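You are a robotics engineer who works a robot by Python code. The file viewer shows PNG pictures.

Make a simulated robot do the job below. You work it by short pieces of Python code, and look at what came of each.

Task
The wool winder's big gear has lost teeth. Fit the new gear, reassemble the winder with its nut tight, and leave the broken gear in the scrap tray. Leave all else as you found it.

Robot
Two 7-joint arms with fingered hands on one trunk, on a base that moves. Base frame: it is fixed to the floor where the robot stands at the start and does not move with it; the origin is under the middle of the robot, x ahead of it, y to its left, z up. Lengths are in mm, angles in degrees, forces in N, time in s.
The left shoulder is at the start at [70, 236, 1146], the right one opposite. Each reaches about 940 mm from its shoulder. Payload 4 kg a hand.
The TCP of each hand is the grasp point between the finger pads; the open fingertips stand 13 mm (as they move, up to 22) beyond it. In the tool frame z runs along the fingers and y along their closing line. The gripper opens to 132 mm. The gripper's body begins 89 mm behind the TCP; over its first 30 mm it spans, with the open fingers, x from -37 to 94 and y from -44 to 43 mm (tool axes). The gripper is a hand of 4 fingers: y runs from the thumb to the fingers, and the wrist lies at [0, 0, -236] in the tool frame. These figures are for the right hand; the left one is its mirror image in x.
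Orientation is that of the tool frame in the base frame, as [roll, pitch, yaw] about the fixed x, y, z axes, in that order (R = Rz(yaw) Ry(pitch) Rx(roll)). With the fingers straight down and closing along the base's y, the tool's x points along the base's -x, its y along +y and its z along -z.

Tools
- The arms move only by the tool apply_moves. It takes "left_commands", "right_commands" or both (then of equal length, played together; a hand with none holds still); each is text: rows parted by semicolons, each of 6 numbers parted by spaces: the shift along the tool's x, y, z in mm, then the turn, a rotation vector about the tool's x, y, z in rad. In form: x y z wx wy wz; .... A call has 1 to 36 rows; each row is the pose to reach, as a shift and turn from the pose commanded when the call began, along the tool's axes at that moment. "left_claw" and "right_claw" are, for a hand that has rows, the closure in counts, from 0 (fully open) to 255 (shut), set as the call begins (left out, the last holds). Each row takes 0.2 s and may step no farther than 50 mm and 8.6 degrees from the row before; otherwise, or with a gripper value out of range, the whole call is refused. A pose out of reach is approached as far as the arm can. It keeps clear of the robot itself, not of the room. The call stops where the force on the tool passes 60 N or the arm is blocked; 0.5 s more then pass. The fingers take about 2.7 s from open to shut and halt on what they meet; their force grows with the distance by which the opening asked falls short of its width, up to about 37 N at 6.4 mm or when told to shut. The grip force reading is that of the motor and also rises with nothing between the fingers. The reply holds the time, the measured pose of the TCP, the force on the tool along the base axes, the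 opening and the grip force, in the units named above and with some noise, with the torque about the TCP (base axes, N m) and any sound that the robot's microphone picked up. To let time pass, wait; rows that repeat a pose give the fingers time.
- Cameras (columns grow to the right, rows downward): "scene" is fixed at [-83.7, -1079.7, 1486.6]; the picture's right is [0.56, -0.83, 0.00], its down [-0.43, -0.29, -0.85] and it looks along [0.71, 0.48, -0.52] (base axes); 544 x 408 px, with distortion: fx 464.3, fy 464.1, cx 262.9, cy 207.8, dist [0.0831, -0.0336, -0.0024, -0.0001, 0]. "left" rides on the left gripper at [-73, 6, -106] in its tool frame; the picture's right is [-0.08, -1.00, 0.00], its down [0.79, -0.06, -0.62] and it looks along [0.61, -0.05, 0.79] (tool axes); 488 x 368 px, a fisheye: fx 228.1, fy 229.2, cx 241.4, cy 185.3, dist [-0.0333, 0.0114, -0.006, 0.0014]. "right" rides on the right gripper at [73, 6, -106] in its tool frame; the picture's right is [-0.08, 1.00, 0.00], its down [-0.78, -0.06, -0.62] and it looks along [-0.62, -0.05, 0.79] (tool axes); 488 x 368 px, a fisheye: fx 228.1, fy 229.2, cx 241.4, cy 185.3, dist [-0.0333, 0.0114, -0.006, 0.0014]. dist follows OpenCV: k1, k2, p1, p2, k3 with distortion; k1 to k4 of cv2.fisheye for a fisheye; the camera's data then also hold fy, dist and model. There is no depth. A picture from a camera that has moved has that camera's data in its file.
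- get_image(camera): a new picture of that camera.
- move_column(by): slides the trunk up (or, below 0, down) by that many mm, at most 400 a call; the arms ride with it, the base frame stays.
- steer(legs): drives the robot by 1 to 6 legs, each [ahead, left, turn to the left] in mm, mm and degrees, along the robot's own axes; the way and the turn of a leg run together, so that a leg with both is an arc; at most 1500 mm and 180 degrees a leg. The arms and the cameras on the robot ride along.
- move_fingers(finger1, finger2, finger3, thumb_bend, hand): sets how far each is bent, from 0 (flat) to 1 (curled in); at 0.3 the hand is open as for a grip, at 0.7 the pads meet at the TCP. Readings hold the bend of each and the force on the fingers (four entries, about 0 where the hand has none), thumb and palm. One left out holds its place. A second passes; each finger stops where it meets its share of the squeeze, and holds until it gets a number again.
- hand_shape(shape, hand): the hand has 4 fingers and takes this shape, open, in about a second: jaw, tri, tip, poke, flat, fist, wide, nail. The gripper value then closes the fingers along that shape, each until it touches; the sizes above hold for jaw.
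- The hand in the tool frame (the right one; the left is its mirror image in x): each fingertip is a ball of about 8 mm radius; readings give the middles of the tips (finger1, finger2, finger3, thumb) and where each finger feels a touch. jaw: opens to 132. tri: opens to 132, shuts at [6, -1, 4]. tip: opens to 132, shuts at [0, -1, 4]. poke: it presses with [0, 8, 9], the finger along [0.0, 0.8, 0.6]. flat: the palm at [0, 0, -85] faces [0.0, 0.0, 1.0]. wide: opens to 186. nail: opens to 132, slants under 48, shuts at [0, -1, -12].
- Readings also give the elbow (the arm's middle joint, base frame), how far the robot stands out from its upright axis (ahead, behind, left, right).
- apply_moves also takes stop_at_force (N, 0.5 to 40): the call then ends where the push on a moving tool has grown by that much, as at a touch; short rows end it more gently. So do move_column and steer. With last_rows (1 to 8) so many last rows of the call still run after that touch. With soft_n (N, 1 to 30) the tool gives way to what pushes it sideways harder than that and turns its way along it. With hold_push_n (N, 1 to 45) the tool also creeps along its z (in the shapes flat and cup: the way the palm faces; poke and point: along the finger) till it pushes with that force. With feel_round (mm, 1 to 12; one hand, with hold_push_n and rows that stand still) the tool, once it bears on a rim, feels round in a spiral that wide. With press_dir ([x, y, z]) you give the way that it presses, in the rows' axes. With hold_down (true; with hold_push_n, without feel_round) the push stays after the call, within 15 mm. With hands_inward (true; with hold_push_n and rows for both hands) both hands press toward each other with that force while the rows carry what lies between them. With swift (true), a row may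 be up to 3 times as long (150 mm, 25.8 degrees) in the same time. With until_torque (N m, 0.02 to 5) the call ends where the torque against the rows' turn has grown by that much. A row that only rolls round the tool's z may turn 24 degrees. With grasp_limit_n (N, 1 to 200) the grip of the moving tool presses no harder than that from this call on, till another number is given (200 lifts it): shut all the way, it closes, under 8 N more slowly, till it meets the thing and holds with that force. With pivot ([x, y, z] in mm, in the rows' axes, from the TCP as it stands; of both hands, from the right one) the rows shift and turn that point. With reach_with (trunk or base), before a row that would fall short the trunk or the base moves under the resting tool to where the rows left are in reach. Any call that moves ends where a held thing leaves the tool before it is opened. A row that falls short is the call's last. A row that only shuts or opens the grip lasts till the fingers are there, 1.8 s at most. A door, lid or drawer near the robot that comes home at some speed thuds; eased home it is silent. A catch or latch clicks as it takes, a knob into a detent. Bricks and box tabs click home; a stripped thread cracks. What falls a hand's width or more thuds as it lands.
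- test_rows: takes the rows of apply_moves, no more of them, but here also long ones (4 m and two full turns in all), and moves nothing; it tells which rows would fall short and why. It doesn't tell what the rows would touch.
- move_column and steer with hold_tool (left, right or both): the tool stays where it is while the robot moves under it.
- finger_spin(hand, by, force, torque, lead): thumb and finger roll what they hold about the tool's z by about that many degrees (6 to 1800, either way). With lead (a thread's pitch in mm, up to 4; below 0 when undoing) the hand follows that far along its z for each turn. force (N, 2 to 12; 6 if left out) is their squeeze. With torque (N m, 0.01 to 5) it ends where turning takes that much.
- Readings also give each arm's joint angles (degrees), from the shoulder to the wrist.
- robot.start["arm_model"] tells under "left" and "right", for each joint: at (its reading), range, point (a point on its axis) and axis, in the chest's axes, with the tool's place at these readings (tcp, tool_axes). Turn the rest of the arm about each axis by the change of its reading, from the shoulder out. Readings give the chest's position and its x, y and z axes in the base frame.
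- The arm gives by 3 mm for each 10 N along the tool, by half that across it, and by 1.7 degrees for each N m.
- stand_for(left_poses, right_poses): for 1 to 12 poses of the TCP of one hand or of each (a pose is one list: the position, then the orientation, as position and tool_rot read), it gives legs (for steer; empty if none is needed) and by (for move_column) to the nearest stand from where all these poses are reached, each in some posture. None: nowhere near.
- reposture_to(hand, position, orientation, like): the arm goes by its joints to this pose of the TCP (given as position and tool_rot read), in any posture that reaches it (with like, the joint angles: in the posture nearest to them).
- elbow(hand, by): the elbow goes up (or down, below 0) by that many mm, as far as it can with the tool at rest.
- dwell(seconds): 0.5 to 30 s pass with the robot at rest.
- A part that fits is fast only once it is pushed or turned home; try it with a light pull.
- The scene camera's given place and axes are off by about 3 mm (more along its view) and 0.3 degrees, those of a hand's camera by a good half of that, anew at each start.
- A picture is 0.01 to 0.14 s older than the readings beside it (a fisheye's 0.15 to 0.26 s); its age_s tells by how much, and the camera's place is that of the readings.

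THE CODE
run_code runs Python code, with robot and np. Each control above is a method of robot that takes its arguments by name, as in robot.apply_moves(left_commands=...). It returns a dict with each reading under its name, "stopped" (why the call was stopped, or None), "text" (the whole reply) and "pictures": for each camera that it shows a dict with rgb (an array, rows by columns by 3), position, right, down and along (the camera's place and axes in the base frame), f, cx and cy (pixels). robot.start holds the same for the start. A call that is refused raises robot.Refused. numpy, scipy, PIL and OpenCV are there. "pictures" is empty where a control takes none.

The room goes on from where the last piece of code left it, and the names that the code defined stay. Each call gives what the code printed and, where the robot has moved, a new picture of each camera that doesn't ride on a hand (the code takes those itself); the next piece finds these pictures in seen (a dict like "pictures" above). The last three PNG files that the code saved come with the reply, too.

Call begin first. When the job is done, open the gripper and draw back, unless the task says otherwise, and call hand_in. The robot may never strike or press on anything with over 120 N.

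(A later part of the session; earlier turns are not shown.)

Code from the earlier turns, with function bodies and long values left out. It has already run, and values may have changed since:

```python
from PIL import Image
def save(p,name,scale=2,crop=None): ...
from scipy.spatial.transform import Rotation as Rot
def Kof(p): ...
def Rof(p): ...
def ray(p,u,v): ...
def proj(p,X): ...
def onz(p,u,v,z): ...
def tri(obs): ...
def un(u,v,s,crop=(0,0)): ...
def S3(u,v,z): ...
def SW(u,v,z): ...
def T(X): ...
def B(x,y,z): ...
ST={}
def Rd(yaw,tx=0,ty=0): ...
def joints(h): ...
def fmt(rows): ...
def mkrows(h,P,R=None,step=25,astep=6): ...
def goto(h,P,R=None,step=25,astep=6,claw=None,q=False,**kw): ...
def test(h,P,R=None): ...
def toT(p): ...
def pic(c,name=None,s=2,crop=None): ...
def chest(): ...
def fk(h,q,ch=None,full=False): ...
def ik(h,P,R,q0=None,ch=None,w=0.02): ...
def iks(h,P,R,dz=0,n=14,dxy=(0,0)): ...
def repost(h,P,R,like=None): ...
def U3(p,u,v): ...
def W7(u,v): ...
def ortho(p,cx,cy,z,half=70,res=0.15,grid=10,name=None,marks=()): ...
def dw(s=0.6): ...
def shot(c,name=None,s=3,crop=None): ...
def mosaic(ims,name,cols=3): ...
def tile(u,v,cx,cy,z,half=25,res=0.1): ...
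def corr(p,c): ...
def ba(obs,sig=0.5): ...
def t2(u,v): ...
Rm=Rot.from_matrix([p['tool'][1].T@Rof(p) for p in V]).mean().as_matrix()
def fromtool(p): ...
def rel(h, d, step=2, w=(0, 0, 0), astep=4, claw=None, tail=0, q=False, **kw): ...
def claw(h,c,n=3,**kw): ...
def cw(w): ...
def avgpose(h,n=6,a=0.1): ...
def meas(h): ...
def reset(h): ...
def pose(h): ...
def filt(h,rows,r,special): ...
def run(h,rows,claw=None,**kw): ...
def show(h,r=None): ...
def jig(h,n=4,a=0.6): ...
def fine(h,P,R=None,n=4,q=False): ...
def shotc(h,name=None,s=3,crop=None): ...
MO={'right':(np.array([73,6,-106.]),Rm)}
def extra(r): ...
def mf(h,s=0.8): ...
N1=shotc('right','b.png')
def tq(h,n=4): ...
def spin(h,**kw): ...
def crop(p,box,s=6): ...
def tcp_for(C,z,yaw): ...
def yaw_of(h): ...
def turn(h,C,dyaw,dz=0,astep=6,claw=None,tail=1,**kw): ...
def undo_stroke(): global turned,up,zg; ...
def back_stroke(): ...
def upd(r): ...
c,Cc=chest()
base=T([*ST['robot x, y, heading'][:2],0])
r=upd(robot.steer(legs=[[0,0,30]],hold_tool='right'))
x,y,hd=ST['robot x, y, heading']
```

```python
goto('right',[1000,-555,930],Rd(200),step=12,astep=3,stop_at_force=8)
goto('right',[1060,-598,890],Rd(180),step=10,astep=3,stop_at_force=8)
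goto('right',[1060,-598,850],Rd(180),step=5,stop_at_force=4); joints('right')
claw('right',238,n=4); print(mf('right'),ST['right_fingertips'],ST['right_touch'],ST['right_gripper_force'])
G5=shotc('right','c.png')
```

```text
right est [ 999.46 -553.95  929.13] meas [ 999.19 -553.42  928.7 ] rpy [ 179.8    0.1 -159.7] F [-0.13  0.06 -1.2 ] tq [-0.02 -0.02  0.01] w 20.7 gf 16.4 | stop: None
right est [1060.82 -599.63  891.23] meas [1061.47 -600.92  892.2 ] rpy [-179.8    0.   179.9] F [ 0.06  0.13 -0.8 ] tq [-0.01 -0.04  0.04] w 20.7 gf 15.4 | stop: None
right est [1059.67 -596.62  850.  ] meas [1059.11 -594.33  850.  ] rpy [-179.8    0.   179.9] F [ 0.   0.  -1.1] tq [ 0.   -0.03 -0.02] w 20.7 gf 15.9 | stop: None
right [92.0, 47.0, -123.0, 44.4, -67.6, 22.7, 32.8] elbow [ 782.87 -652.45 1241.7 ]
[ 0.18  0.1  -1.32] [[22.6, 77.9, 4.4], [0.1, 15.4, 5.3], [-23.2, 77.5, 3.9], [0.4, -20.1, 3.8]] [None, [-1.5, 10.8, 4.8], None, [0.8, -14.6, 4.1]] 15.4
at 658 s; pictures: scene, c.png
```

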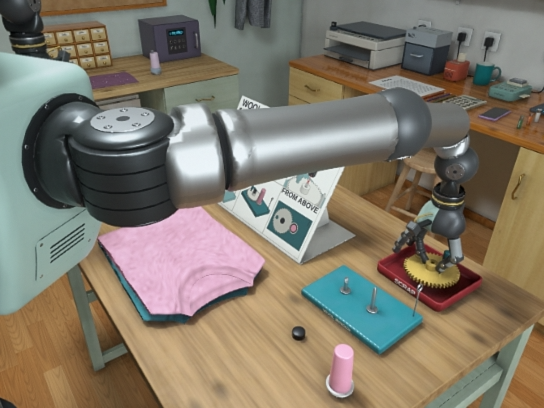

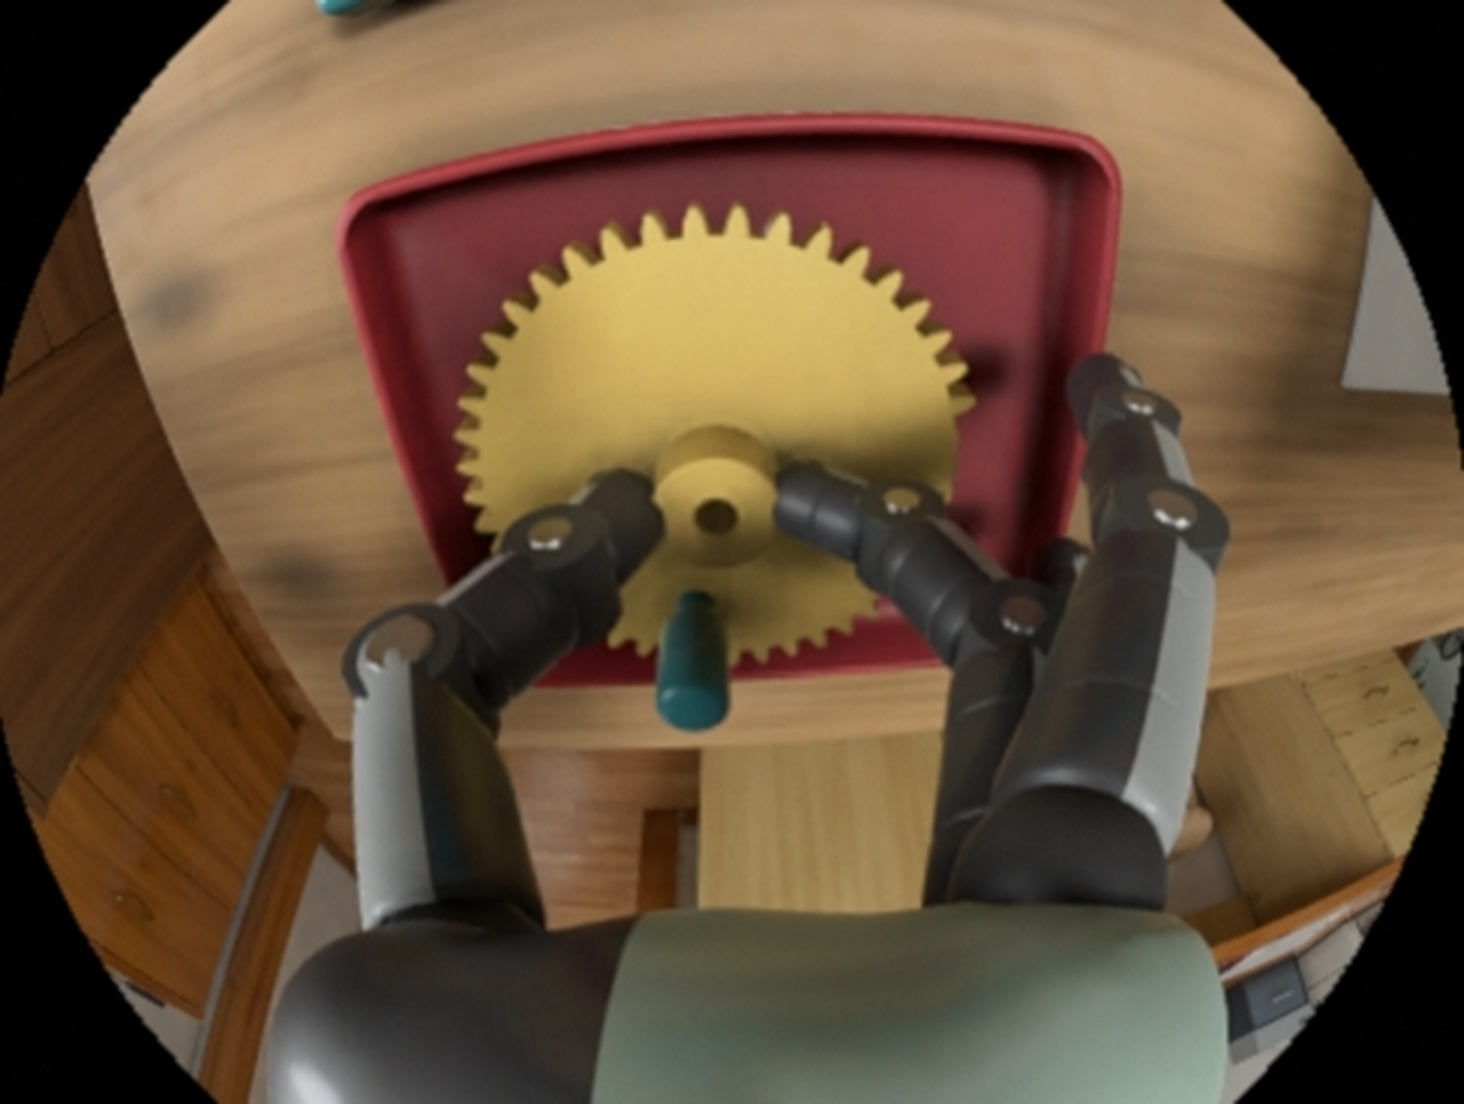

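```python
_=ortho(G5,1060,-590,820,half=110,res=0.25,name='o.png',grid=20,marks=[(1060,-598,57)])
r=upd(robot.move_fingers(hand='right',finger1=0.0,finger3=0.0)); print(mf('right'),ST['right_fingertips'],ST['right_touch'],ST['right_gripper_force'],ST['right_finger forces'])
```

```text
[ 0.32  0.   -0.77] [[22.6, 94.7, -5.3], [0.1, 15.4, 5.3], [-23.0, 98.4, -9.0], [0.4, -20.1, 3.8]] [None, [-0.5, 12.0, 4.9], None, [1.1, -13.4, 3.7]] 14.2 [0.0, 13.3, 0.0, 0.0, 14.0, 0.0]
at 660 s; pictures: scene, o.png
```

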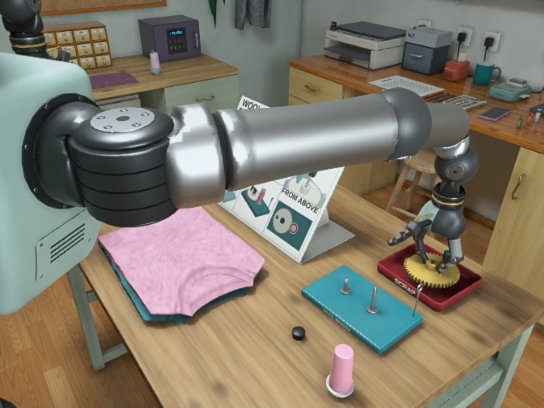

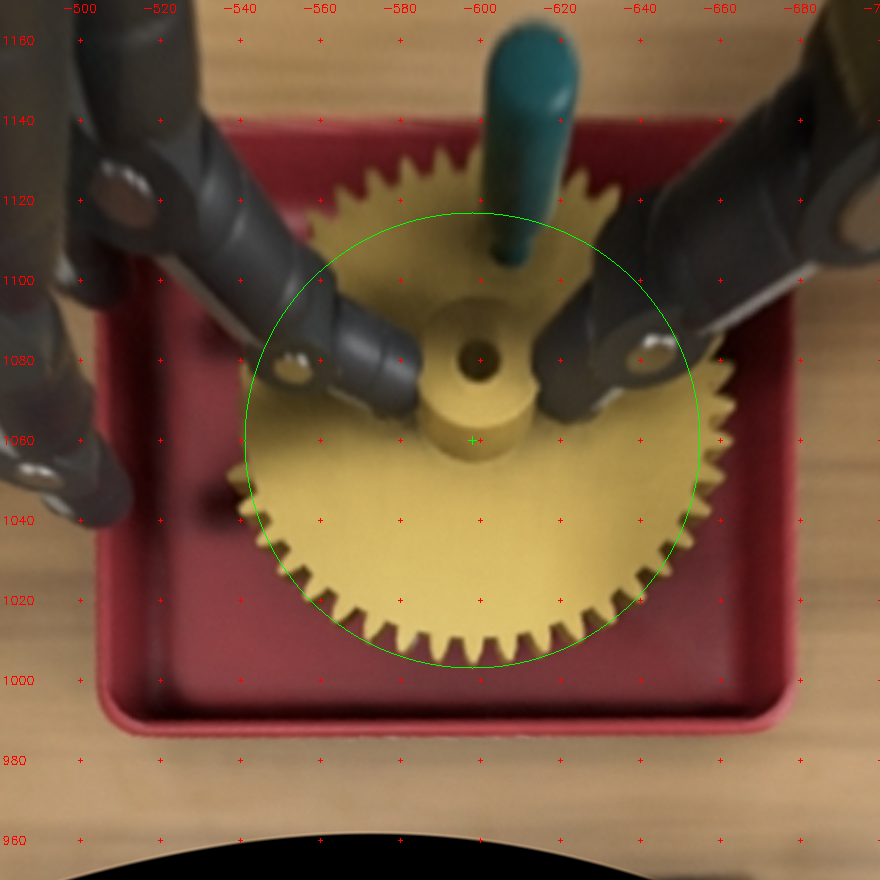

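```python
goto('right',[1063,-591,842],Rd(180),step=3,stop_at_force=4); print(ST['right_fingertips'])
r=rel('right',[0,0,-22],step=0.7,stop_at_force=2.5); print(mf('right'),ST['right_touch'],ST['right_finger forces'])
G6=shotc('right','c.png')
```

```text
right est [1062.81 -591.53  841.53] meas [1062.32 -592.92  840.3 ] rpy [-179.8    0.   179.9] F [ 0.18  1.24 -0.8 ] tq [0.01 0.   0.  ] w 102.3 gf 13.7 | stop: None
[[22.6, 94.7, -5.3], [0.1, 15.4, 5.3], [-23.0, 98.4, -9.0], [0.4, -20.1, 3.8]]
right est [1061.61 -590.73  824.7 ] meas [1061.61 -590.73  824.7 ] rpy [-179.8    0.   179.9] F [ 0.04  0.76 -0.3 ] tq [ 0.01  0.   -0.01] w 102.3 gf 14.2 | stop: stopped in row 26 (right hand): the force on the tool changed by as much as was asked; the commanded pose now lies on the row's line, as far along as the tool got
[-0.07 -0.15 -0.92] [None, [-1.5, 11.0, 4.5], None, [1.1, -14.7, 2.9]] [0.0, 13.9, 0.0, 0.0, 14.1, 0.1]
at 668 s; pictures: scene, c.png
```

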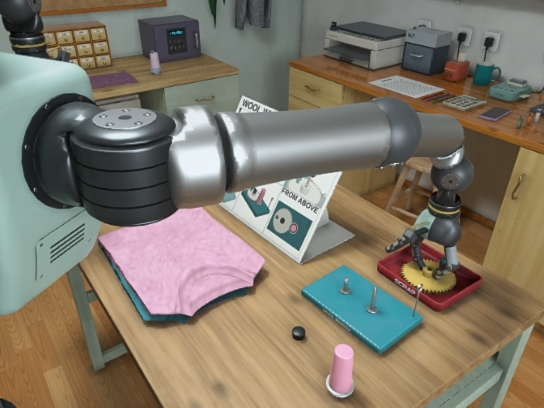

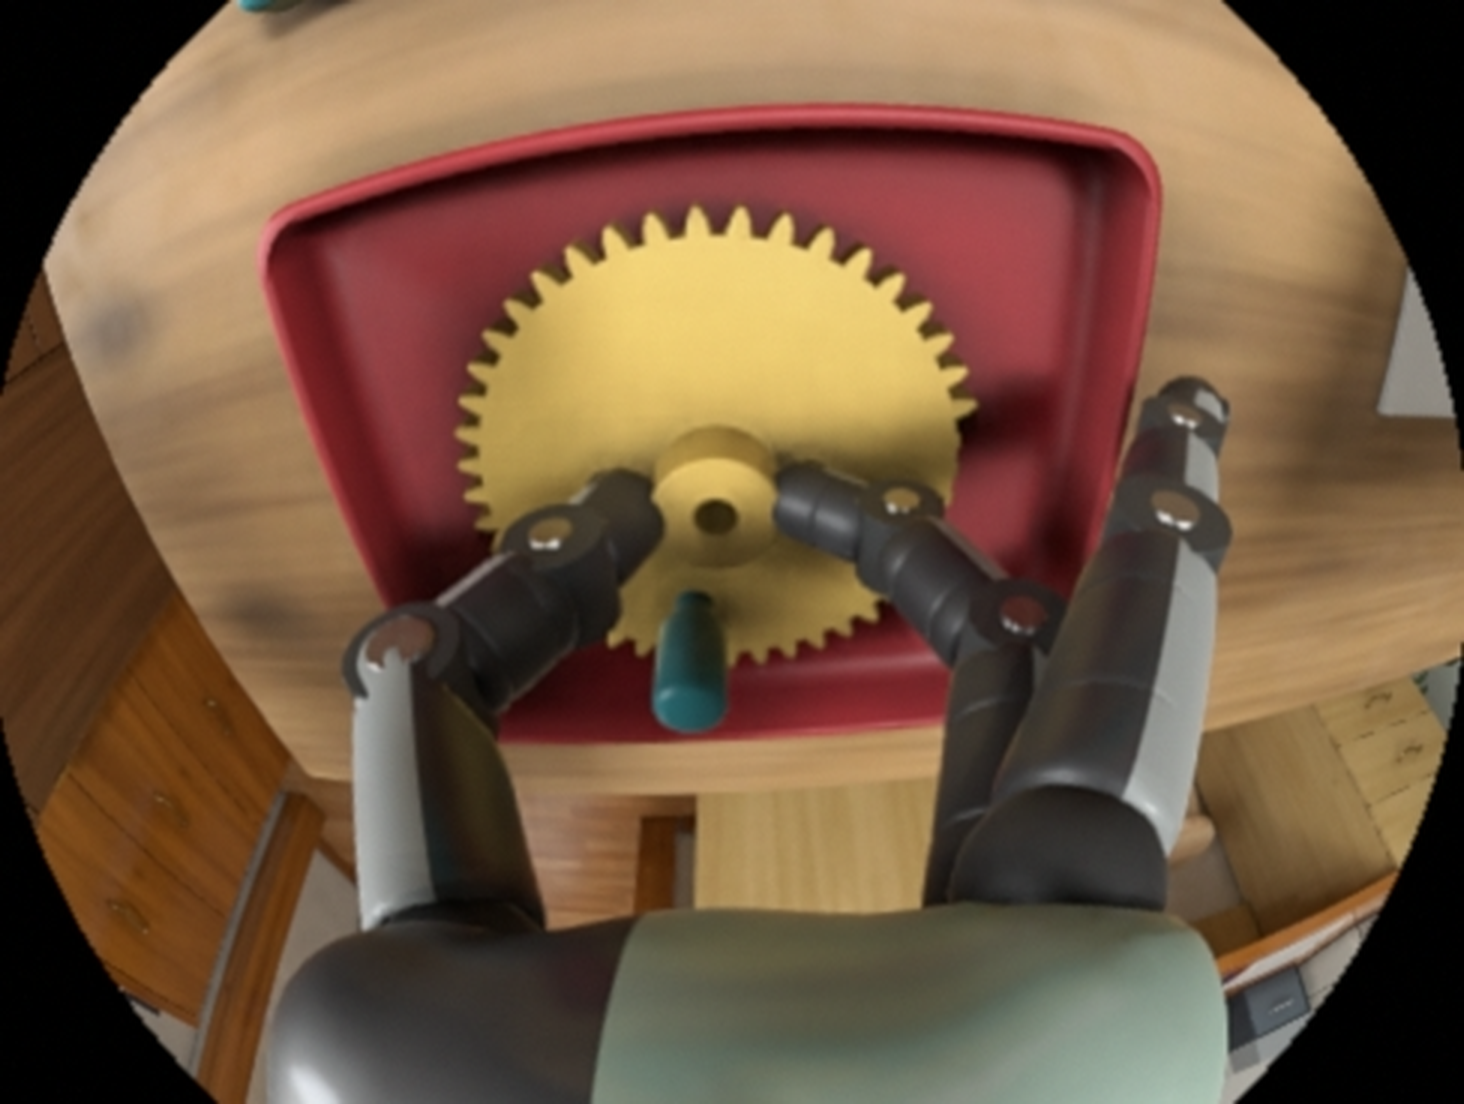

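```python
r=claw('right',cw(38),n=5); extra(r); show('right'); print(ST['right_shape'],ST['right_fingertips'])
rel('right',[0,0,25],step=4,stop_at_force=4,q=True); rel('right',[0,0,60],step=10,tail=1)
G7=shotc('right','c.png')
goto('right',[960,-560,950],Rd(180),step=15)
goto('right',[820,-600,960],Rd(180),step=15)
r=upd(robot.steer(legs=[[0,0,-30]],hold_tool='right')); extra(r); reset('right'); reset('left'); show('right'); joints('right'); show('left'); joints('left')
x,y,hd=ST['robot x, y, heading']; print(T([x,y,0]),hd+20.5)
```

```text
>> right_touch: [-, [-0.3, 26.0, 13.6], -, -]
right est [1061.61 -590.73  824.7 ] meas [1061.79 -590.66  824.7 ] rpy [-179.8    0.   179.9] F [-0.05 -0.44  0.7 ] tq [0.01 0.   0.  ] w 38.9 gf 0.1 | stop: None
tip [[22.7, 104.0, -11.8], [0.1, 25.9, 4.5], [-23.1, 102.1, -12.6], [-1.0, -29.0, 4.0]]
right est [1062.68 -591.    910.69] meas [1063.04 -592.    910.9 ] rpy [-179.7    0.   179.9] F [ 0.91 -0.73  0.6 ] tq [ 0.03 -0.03 -0.01] w 37.5 gf 0.1 | stop: None
right est [ 959.49 -560.75  950.5 ] meas [ 958.77 -561.81  951.2 ] rpy [180.   -0.2 179.9] F [-0.04 -0.76 -0.4 ] tq [ 0.   -0.01  0.02] w 37.5 gf 0.2 | stop: None
right est [ 820.26 -598.26  959.47] meas [ 820.53 -596.41  958.9 ] rpy [179.6   0.  179.9] F [-0.04  0.09  0.3 ] tq [0. 0. 0.] w 37.5 gf 0.1 | stop: None
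right est [ 820.47 -598.25  959.5 ] meas [ 820.47 -598.25  959.5 ] rpy [179.8  -0.2 179.8] F [ 0.18 -0.47 -0.5 ] tq [0.   0.02 0.01] w 37.5 gf 0.0 | stop: None
right [118.2, 28.3, -129.8, 98.5, -61.0, 20.9, 68.1] elbow [ 627.08 -790.02 1386.4 ]
left est [ 635.42 -187.55 1113.1 ] meas [ 635.42 -187.55 1113.1 ] rpy [ 179.9    0.  -177.5] F [ 0.08 -0.5   0.2 ] tq [0.   0.   0.01] w 131.9 gf 0.0 | stop: None
left [147.2, 47.2, -121.4, 134.5, -74.0, 35.2, -96.8] elbow [ 471.96   58.91 1460.2 ]
[ 259.9 -415.6    0. ] 1.3000000000000007
at 684 s; pictures: scene, c.png
```

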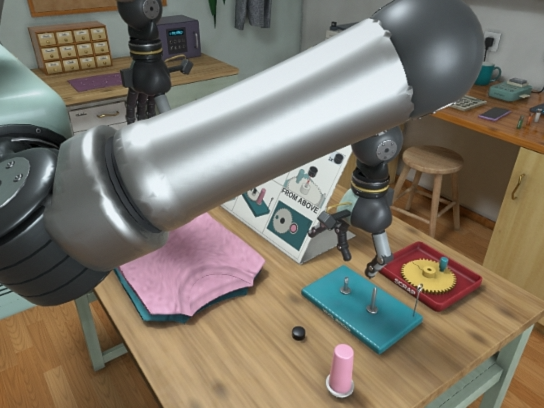

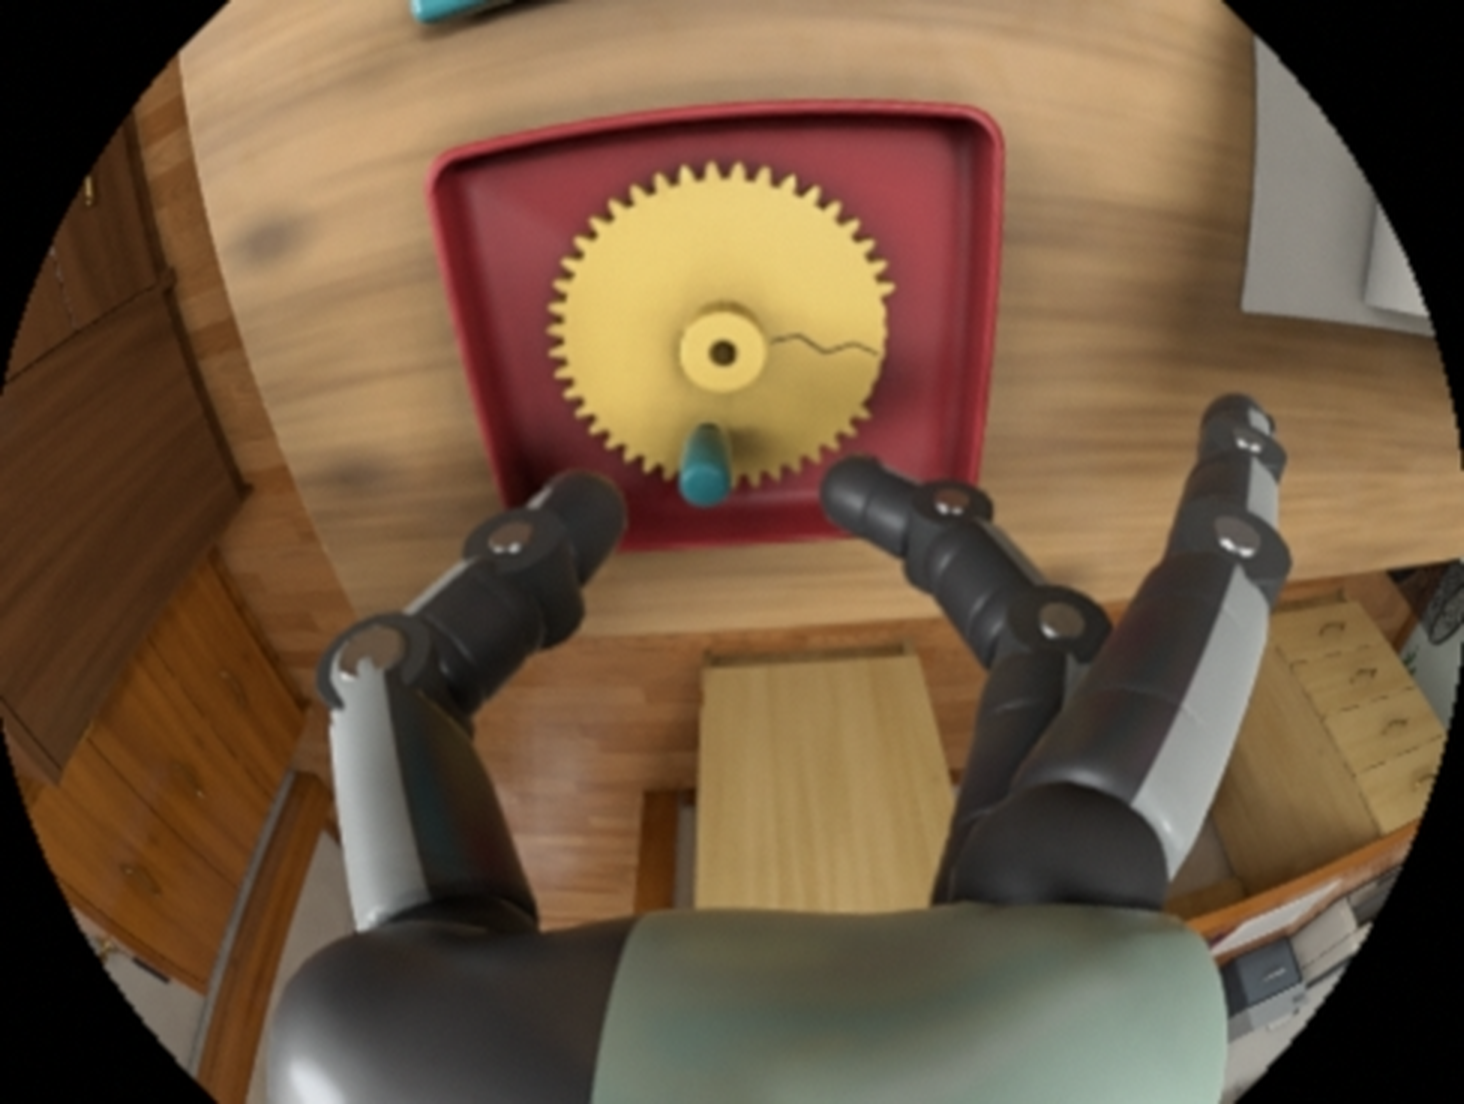

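```python
goto('right',[866,-560,925],Rd(180),q=True); jig('right',6); PV=[shotc('right','c.png')]
goto('right',[866,-545,925],Rd(270),astep=8,q=True); jig('right',6); PV.append(shotc('right'))
mosaic([ortho(p,866,-534,822.5,half=20,res=0.1,marks=[(866.5,-533.7,11)]) for p in PV]+[ortho(p,871,-604,822.5,half=20,res=0.1,marks=[(871.5,-604,11)]) for p in PV],'s.png',4)
goto('right',[800,-700,1010],Rd(200),astep=8); joints('right')
test('left',[680,-170,980],Rd(0,0,-20))
```

```text
right est [ 797.88 -700.94 1010.66] meas [ 797.44 -701.13 1010.8 ] rpy [-179.8    0.  -159.7] F [-0.08  0.5   0.3 ] tq [ 0.01 -0.04 -0.03] w 37.5 gf 0.1 | stop: None
right [120.7, 45.9, -121.8, 102.1, -76.9, 18.3, 33.4] elbow [ 569.84 -876.76 1372.5 ]
every row is in reach
left fingertips at the last pose, as now bent (base frame): [[533.0, -460.0, 967.0], [553.0, -467.0, 975.0], [573.0, -475.0, 982.0], [605.0, -327.0, 975.0]]
at 699 s; pictures: scene, c.png, s.png
```

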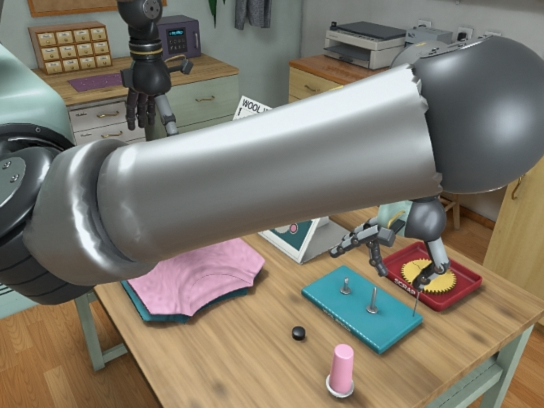

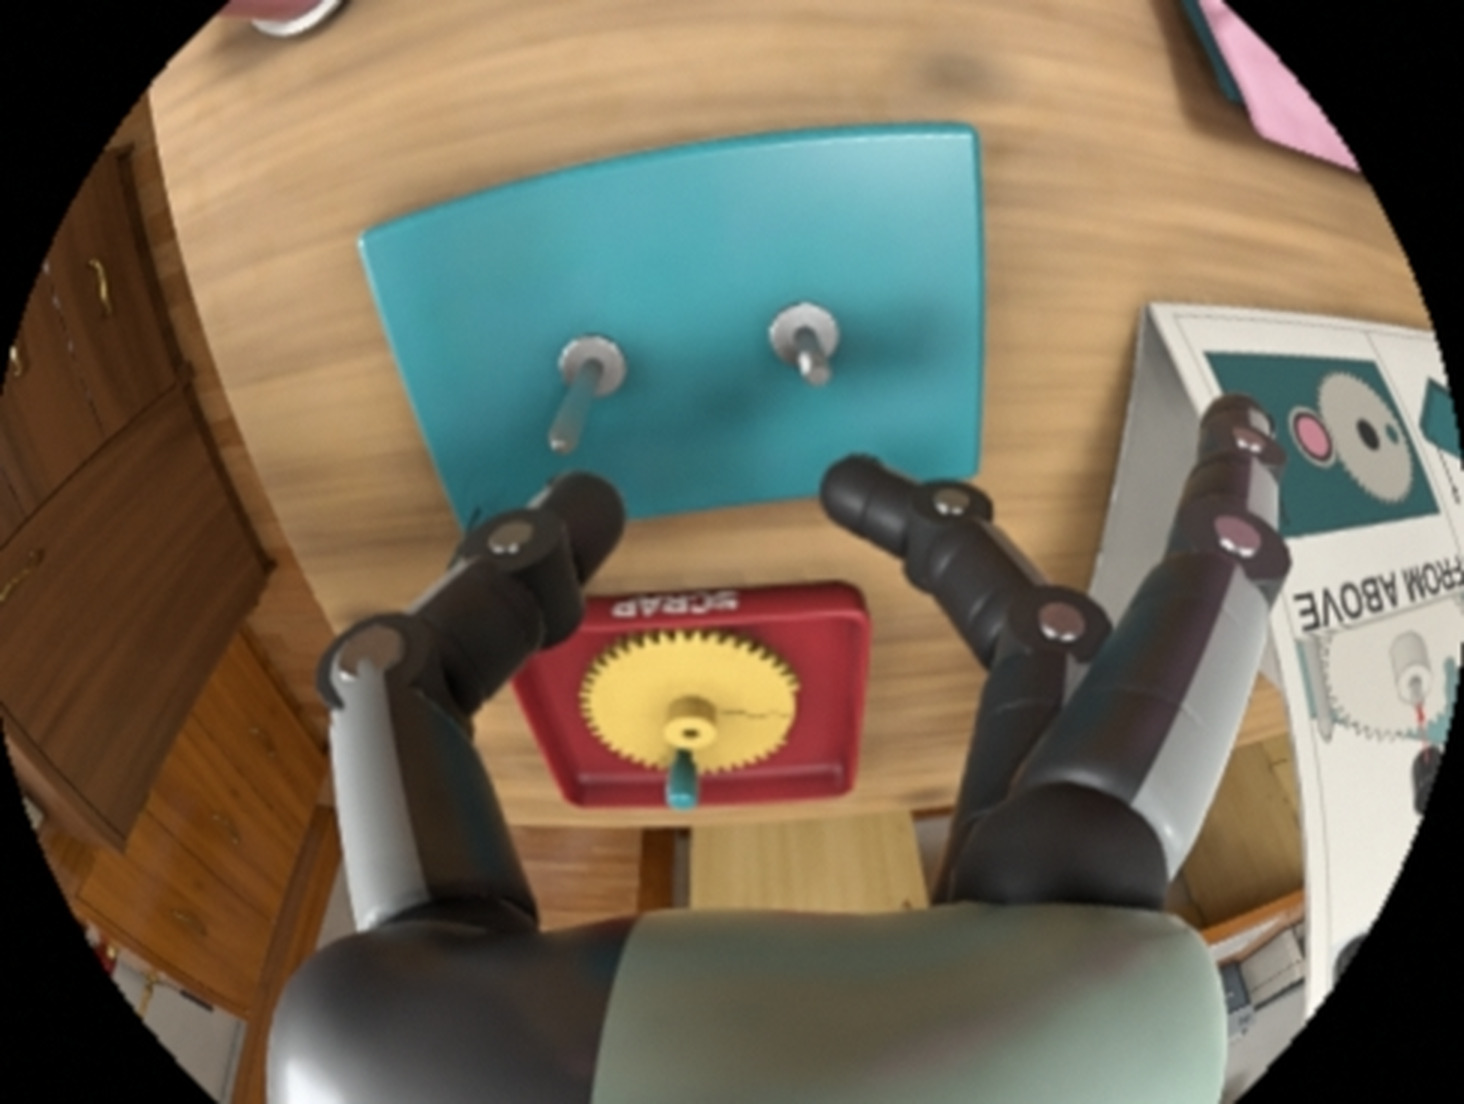

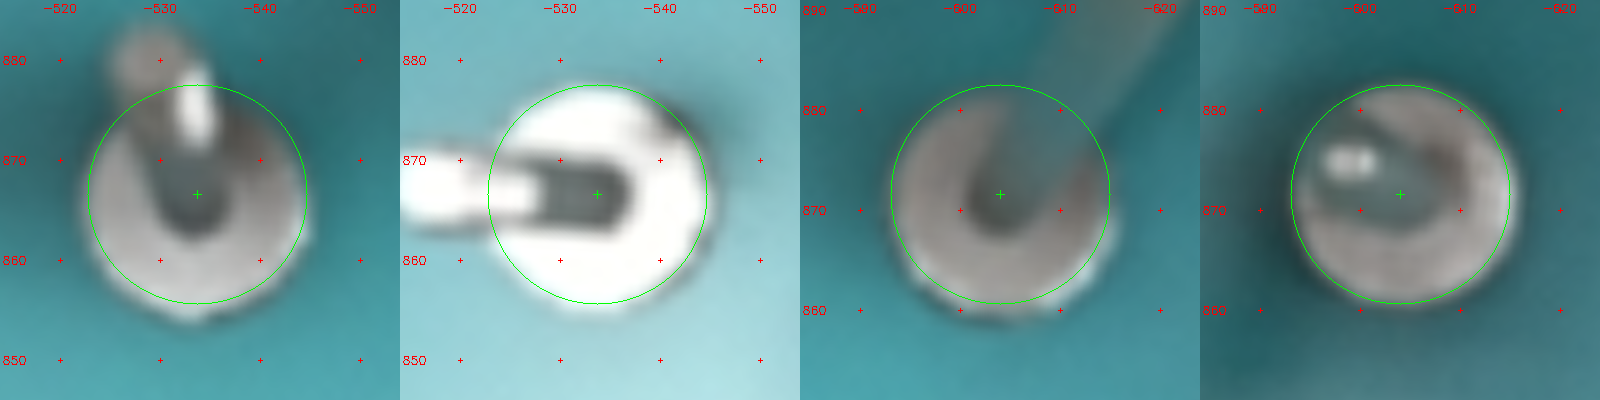

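```python
goto('left',[680,-170,1040],Rd(270),astep=8); joints('left')
goto('left',[740,-170,1000],Rd(0,0,-25),astep=8); joints('left')
Lc=shot('left')
Image.fromarray(Lc['rgb'].astype(np.uint8)).rotate(180).resize((1464,1104),Image.LANCZOS).save('card.png')
goto('left',[640,0,990],Rd(0),astep=8,q=True)
test('left',[571,171,930],Rd(0))
```

```text
left est [ 680.29 -169.83 1039.5 ] meas [ 680.35 -169.79 1039.4 ] rpy [-180.    -0.1  -89.8] F [0.21 0.29 0.3 ] tq [ 0.   -0.01  0.01] w 131.9 gf 0.1 | stop: None
left [134.2, 47.6, -125.0, 128.3, -72.0, 22.0, -15.8] elbow [ 514.89   65.14 1416.8 ]
left est [ 738.89 -170.34  999.42] meas [ 738.66 -170.41  999.3 ] rpy [180.  -25.1   0.2] F [-0.12  0.6   0.6 ] tq [0.03 0.02 0.01] w 131.9 gf 0.1 | stop: None
left [125.0, 52.7, -124.0, 136.4, -66.7, -14.2, 78.0] elbow [ 518.64   83.95 1371.2 ]
left hand would fall short: row 1, 2, 3, 4, 5 (row 1: joint 3, 5 at its end (1 is at the shoulder); short by 34.0 mm and 0.0 degrees; another posture of the arm reaches the last pose; with reach_with the robot looks for a place from which the rows are in reach)
left fingertips at the last pose, as now bent (base frame): [[547.0, -103.0, 923.0], [569.0, -111.0, 923.0], [590.0, -119.0, 923.0], [621.0, 29.0, 925.0]]
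at 708 s; pictures: scene, card.png
```

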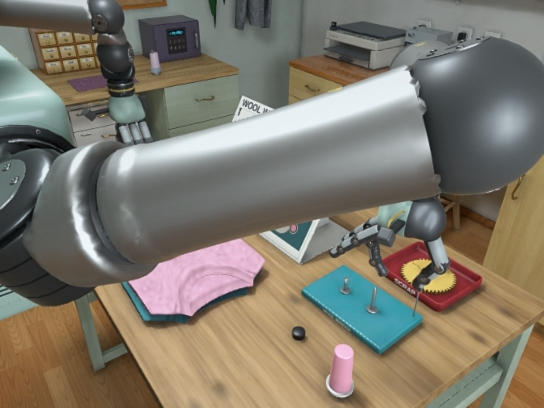

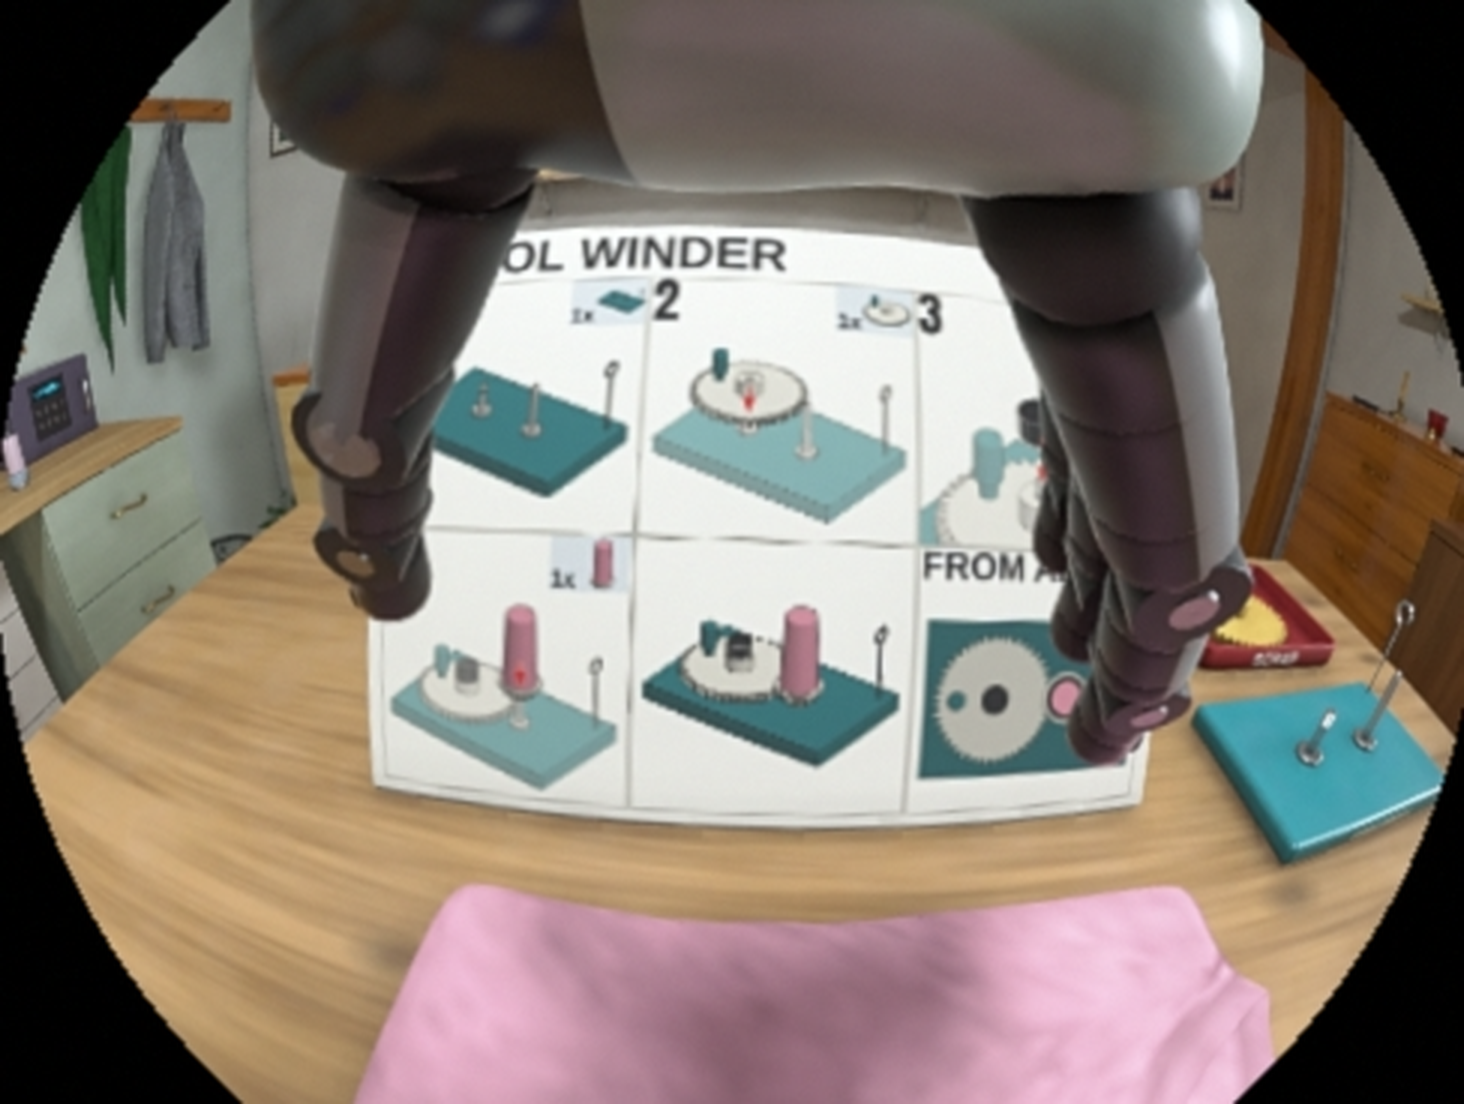

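```python
show('left'); joints('left')
goto('left',[620,-90,1030],Rd(0)); joints('left')
goto('right',[720,-560,1000],Rd(180),astep=8); joints('right')
r=upd(robot.steer(legs=[[-130,0,-1.3],[0,520,0]])); extra(r); reset('right'); reset('left'); show('right'); show('left')
x,y,hd=ST['robot x, y, heading']; print(T([x,y,0]),hd+20.5)
test('right',[571,171,940],Rd(180))
p=shotc('right','c.png')
```

```text
left est [640.47   2.41 992.22] meas [640.63   3.26 993.  ] rpy [179.8   0.3   0. ] F [-0.43 -0.27 -0.8 ] tq [ 0.03 -0.04  0.02] w 131.9 gf 0.0 | stop: None
left [147.7, 75.7, -144.6, 124.8, -84.7, 11.3, 42.2] elbow [ 396.79  152.3  1324.3 ]
left est [ 620.03  -91.53 1029.15] meas [ 620.05  -93.05 1028.3 ] rpy [180.    0.2  -0.1] F [-0.54  0.01 -0.4 ] tq [ 0.   -0.03 -0.03] w 132.0 gf 0.0 | stop: None
left [147.2, 63.6, -137.4, 137.9, -77.6, 19.4, 65.2] elbow [ 436.72  123.46 1385.8 ]
right est [ 719.76 -558.56  998.56] meas [ 719.66 -557.9   997.9 ] rpy [179.9  -0.2 180. ] F [ 0.03 -0.95  0.  ] tq [-0.01  0.05  0.04] w 37.5 gf 0.1 | stop: None
right [118.1, 33.9, -114.3, 119.2, -71.9, 16.3, 83.9] elbow [ 612.77 -814.27 1385.3 ]
right est [589.8  -41.26 999.5 ] meas [589.8  -41.26 999.5 ] rpy [-179.9   -0.2  179.5] F [0.07 0.67 0.9 ] tq [0.01 0.01 0.  ] w 37.5 gf 0.1 | stop: None
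left est [ 494.71  427.52 1027.8 ] meas [ 494.71  427.52 1027.8 ] rpy [179.9   0.4  -0.7] F [-0.63 -0.02 -0.3 ] tq [-0.03  0.03  0.02] w 132.0 gf 0.0 | stop: None
[127.17 103.6    0.  ] 0.1999999999999993
every row is in reach
right fingertips at the last pose, as now bent (base frame): [[609.0, 64.0, 951.0], [604.0, -15.0, 933.0], [652.0, 47.0, 951.0], [584.0, -67.0, 936.0]]
at 716 s; pictures: scene, c.png
```

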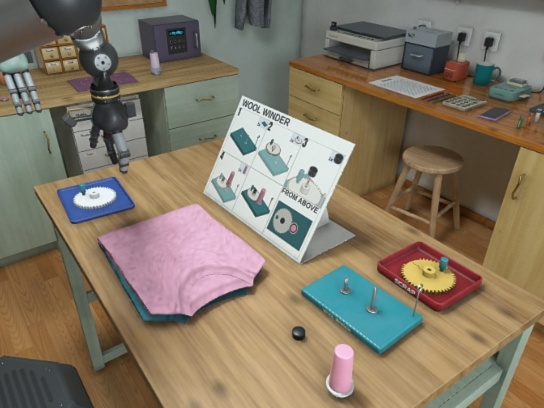

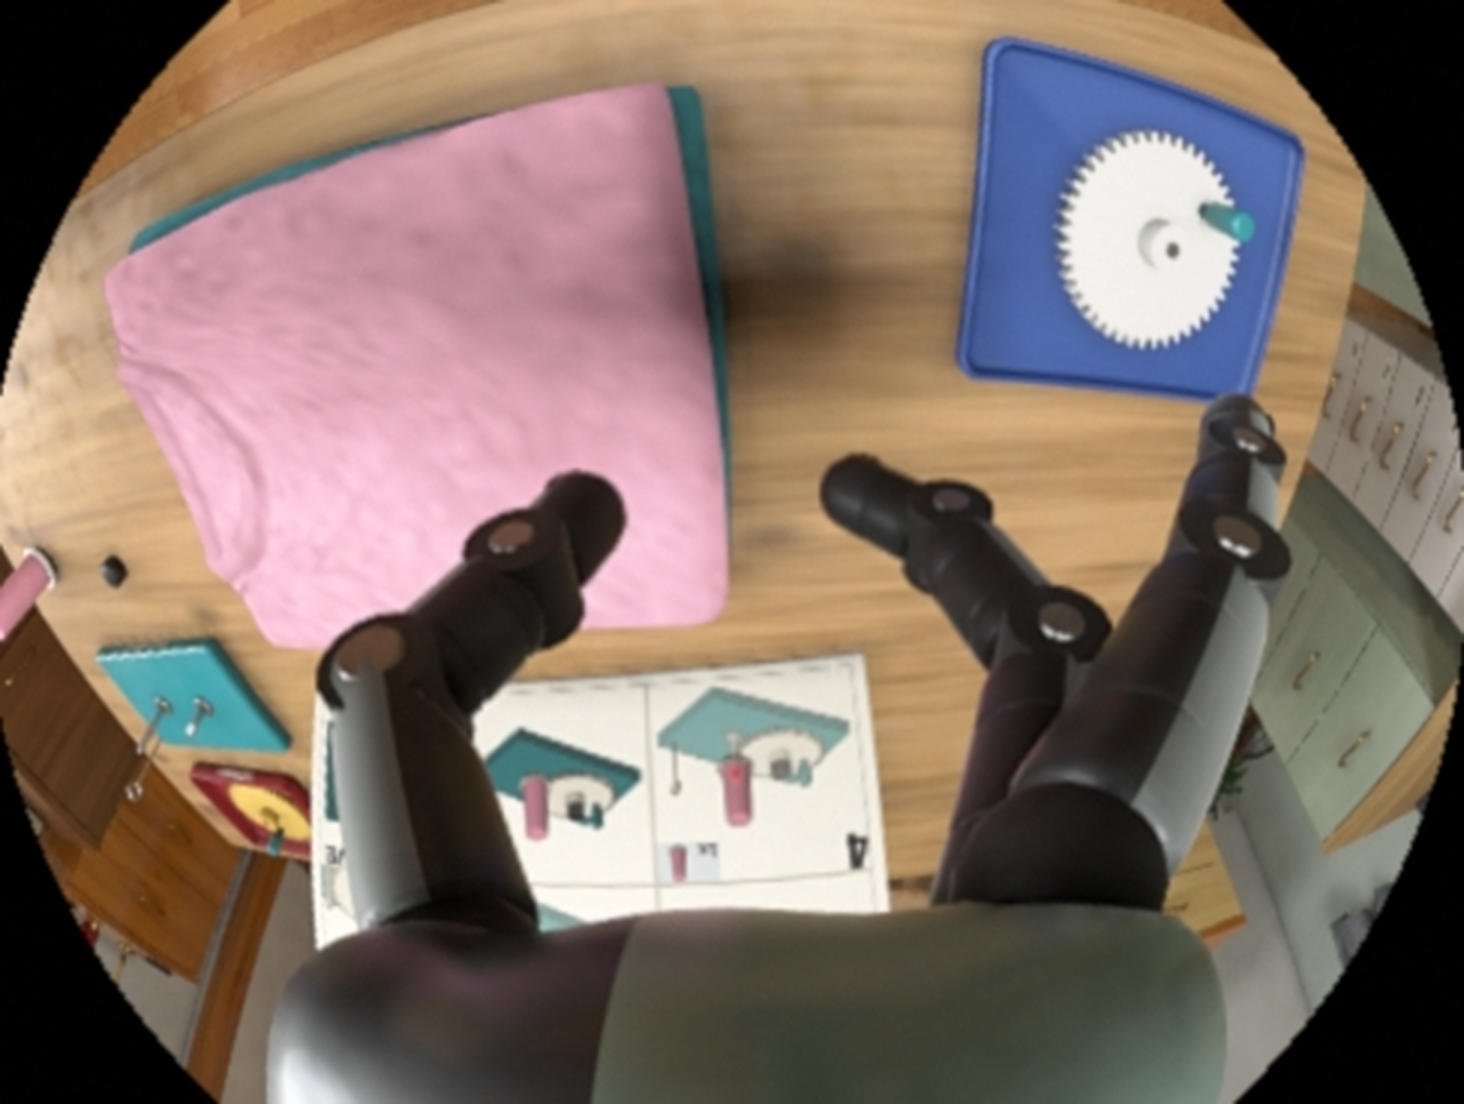

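```python
print(onz(p,*un(1173,250,3),826), onz(p,*un(1206,211,3),812))
goto('right',[570,170,930],Rd(200),q=True); jig('right',4); GV=[shotc('right')]; joints('right')
goto('right',[570,170,890],Rd(295),astep=8,q=True); jig('right',6); GV.append(shotc('right','c.png')); show('right'); joints('right')
mosaic([ortho(q,570,170,826,half=20,res=0.1) for q in GV]+[ortho(q,570,170,812,half=70,res=0.35,grid=20) for q in GV],'s.png',4)
```

```text
[568.04 174.9  826.  ] [546.79 204.74 812.  ]
right [106.9, 0.1, -111.2, 100.3, -66.1, 12.9, 80.2] elbow [ 539.12 -100.46 1346.6 ]
right est [570.17 170.15 890.49] meas [570.32 169.89 890.3 ] rpy [-179.7    0.1  -64.9] F [ 0.32  0.87 -0.5 ] tq [-0.04  0.   -0.02] w 37.5 gf 0.0 | stop: None
right [114.1, -7.0, -126.5, 100.8, -47.1, 16.4, -8.1] elbow [ 522.36  -63.06 1375.6 ]
at 728 s; pictures: scene, c.png, s.png
```

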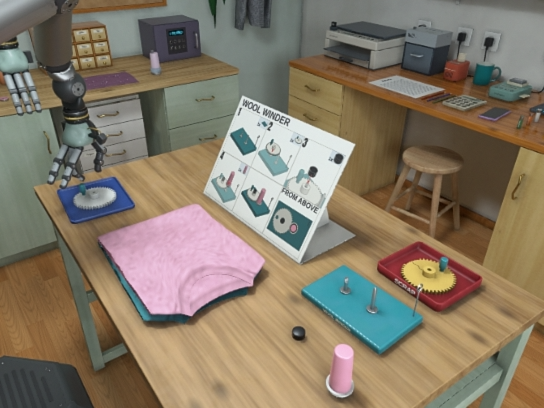

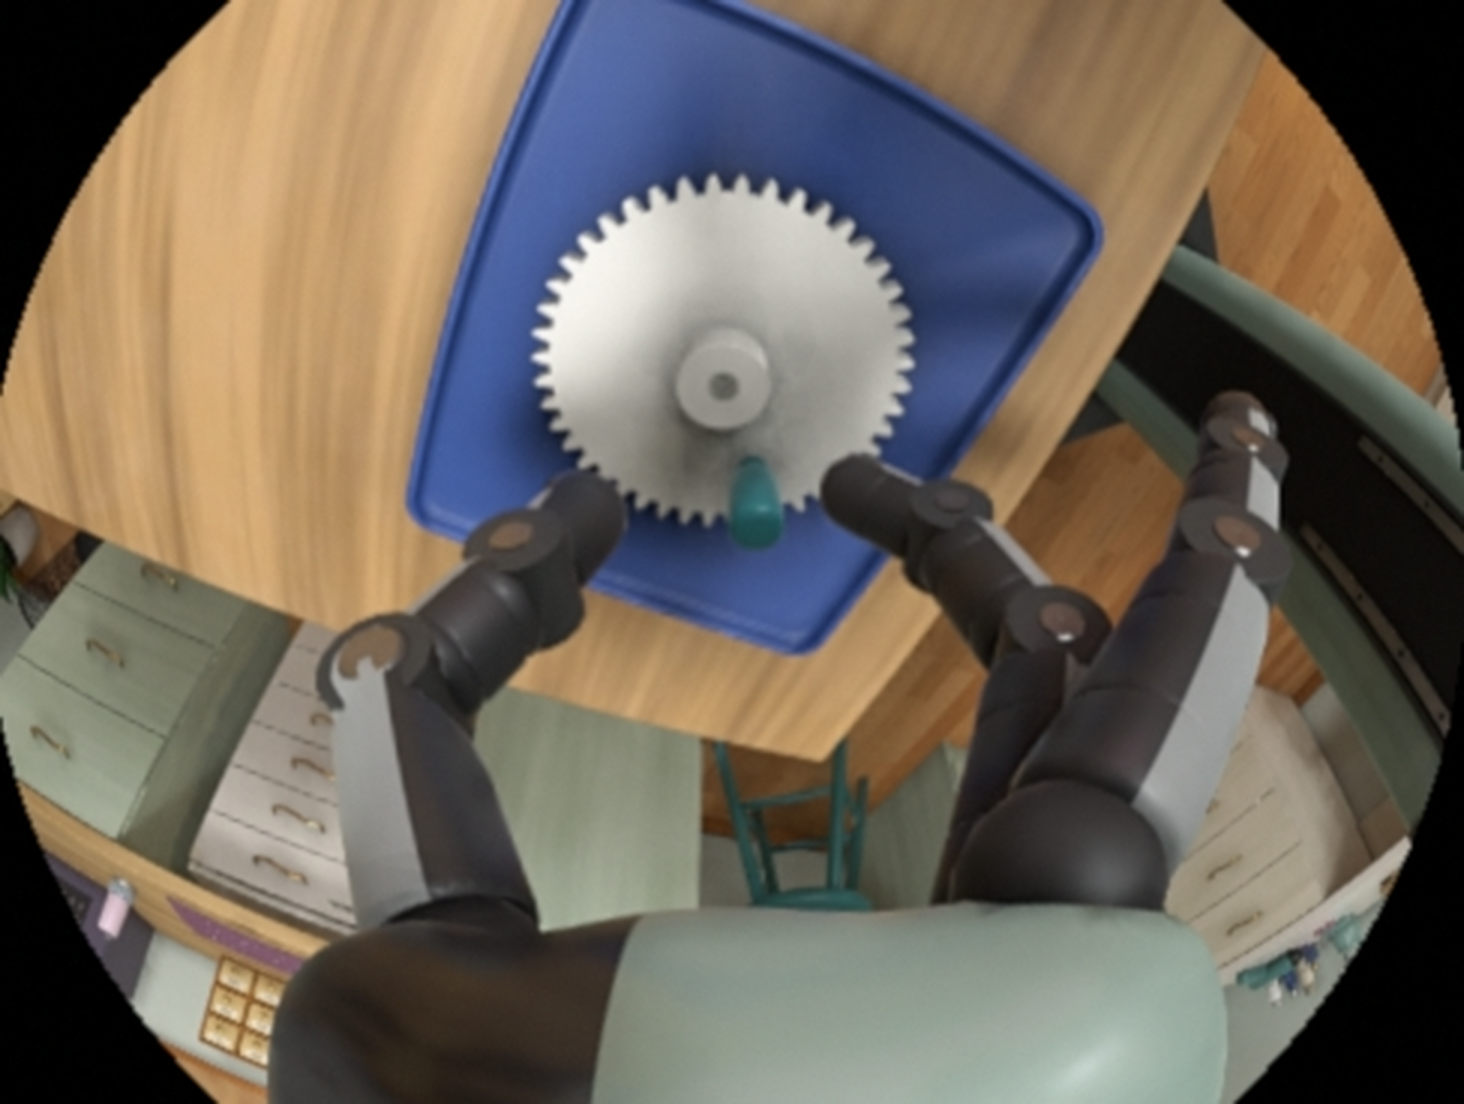

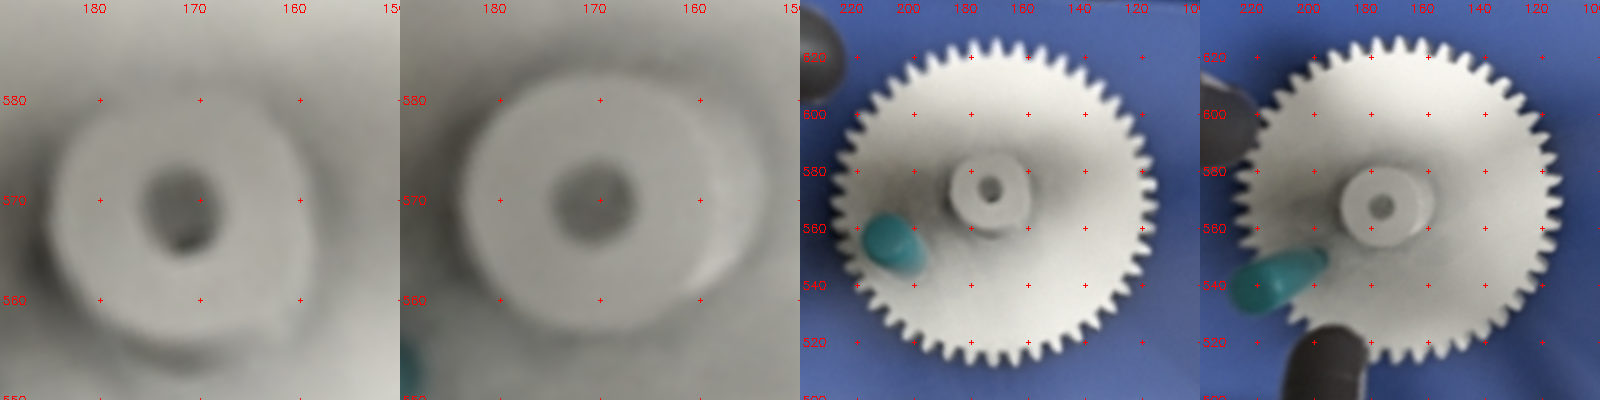

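```python
Cg=np.array([569.5,171.6])
P,R=tcp_for(Cg,850,306); goto('right',P,R,step=6,claw=cw(38),q=True); jig('right',6)
P,R=tcp_for(Cg,830,306); goto('right',P,R,step=3,stop_at_force=3)
pa=shotc('right')
for i in range(12):
    r=rel('right',[0,0,-0.8],step=0.8,tail=1,q=True); f=mf('right',.5); 
    if f[2]>1.0: break
print(pose('right')[0],meas('right')[0],f,ST['right_touch'])
pb=shotc('right','c.png')
mosaic([ortho(q,570,170,824.5,half=20,res=0.1,marks=[(*Cg,4.3),(*Cg,13)]) for q in (pa,pb)],'s.png',2)
```

```text
right est [568.49 170.89 829.99] meas [568.13 170.89 829.9 ] rpy [-179.7    0.2  -53.9] F [0.08 0.35 0.2 ] tq [-0.01 -0.01 -0.01] w 37.5 gf 0.0 | stop: None
[568.54 170.68 826.07] [568.27 170.51 826.2 ] [ 0.44 -0.38  1.29] [None, [0.2, 26.0, 15.2], None, None]
at 741 s; pictures: scene, c.png, s.png
```

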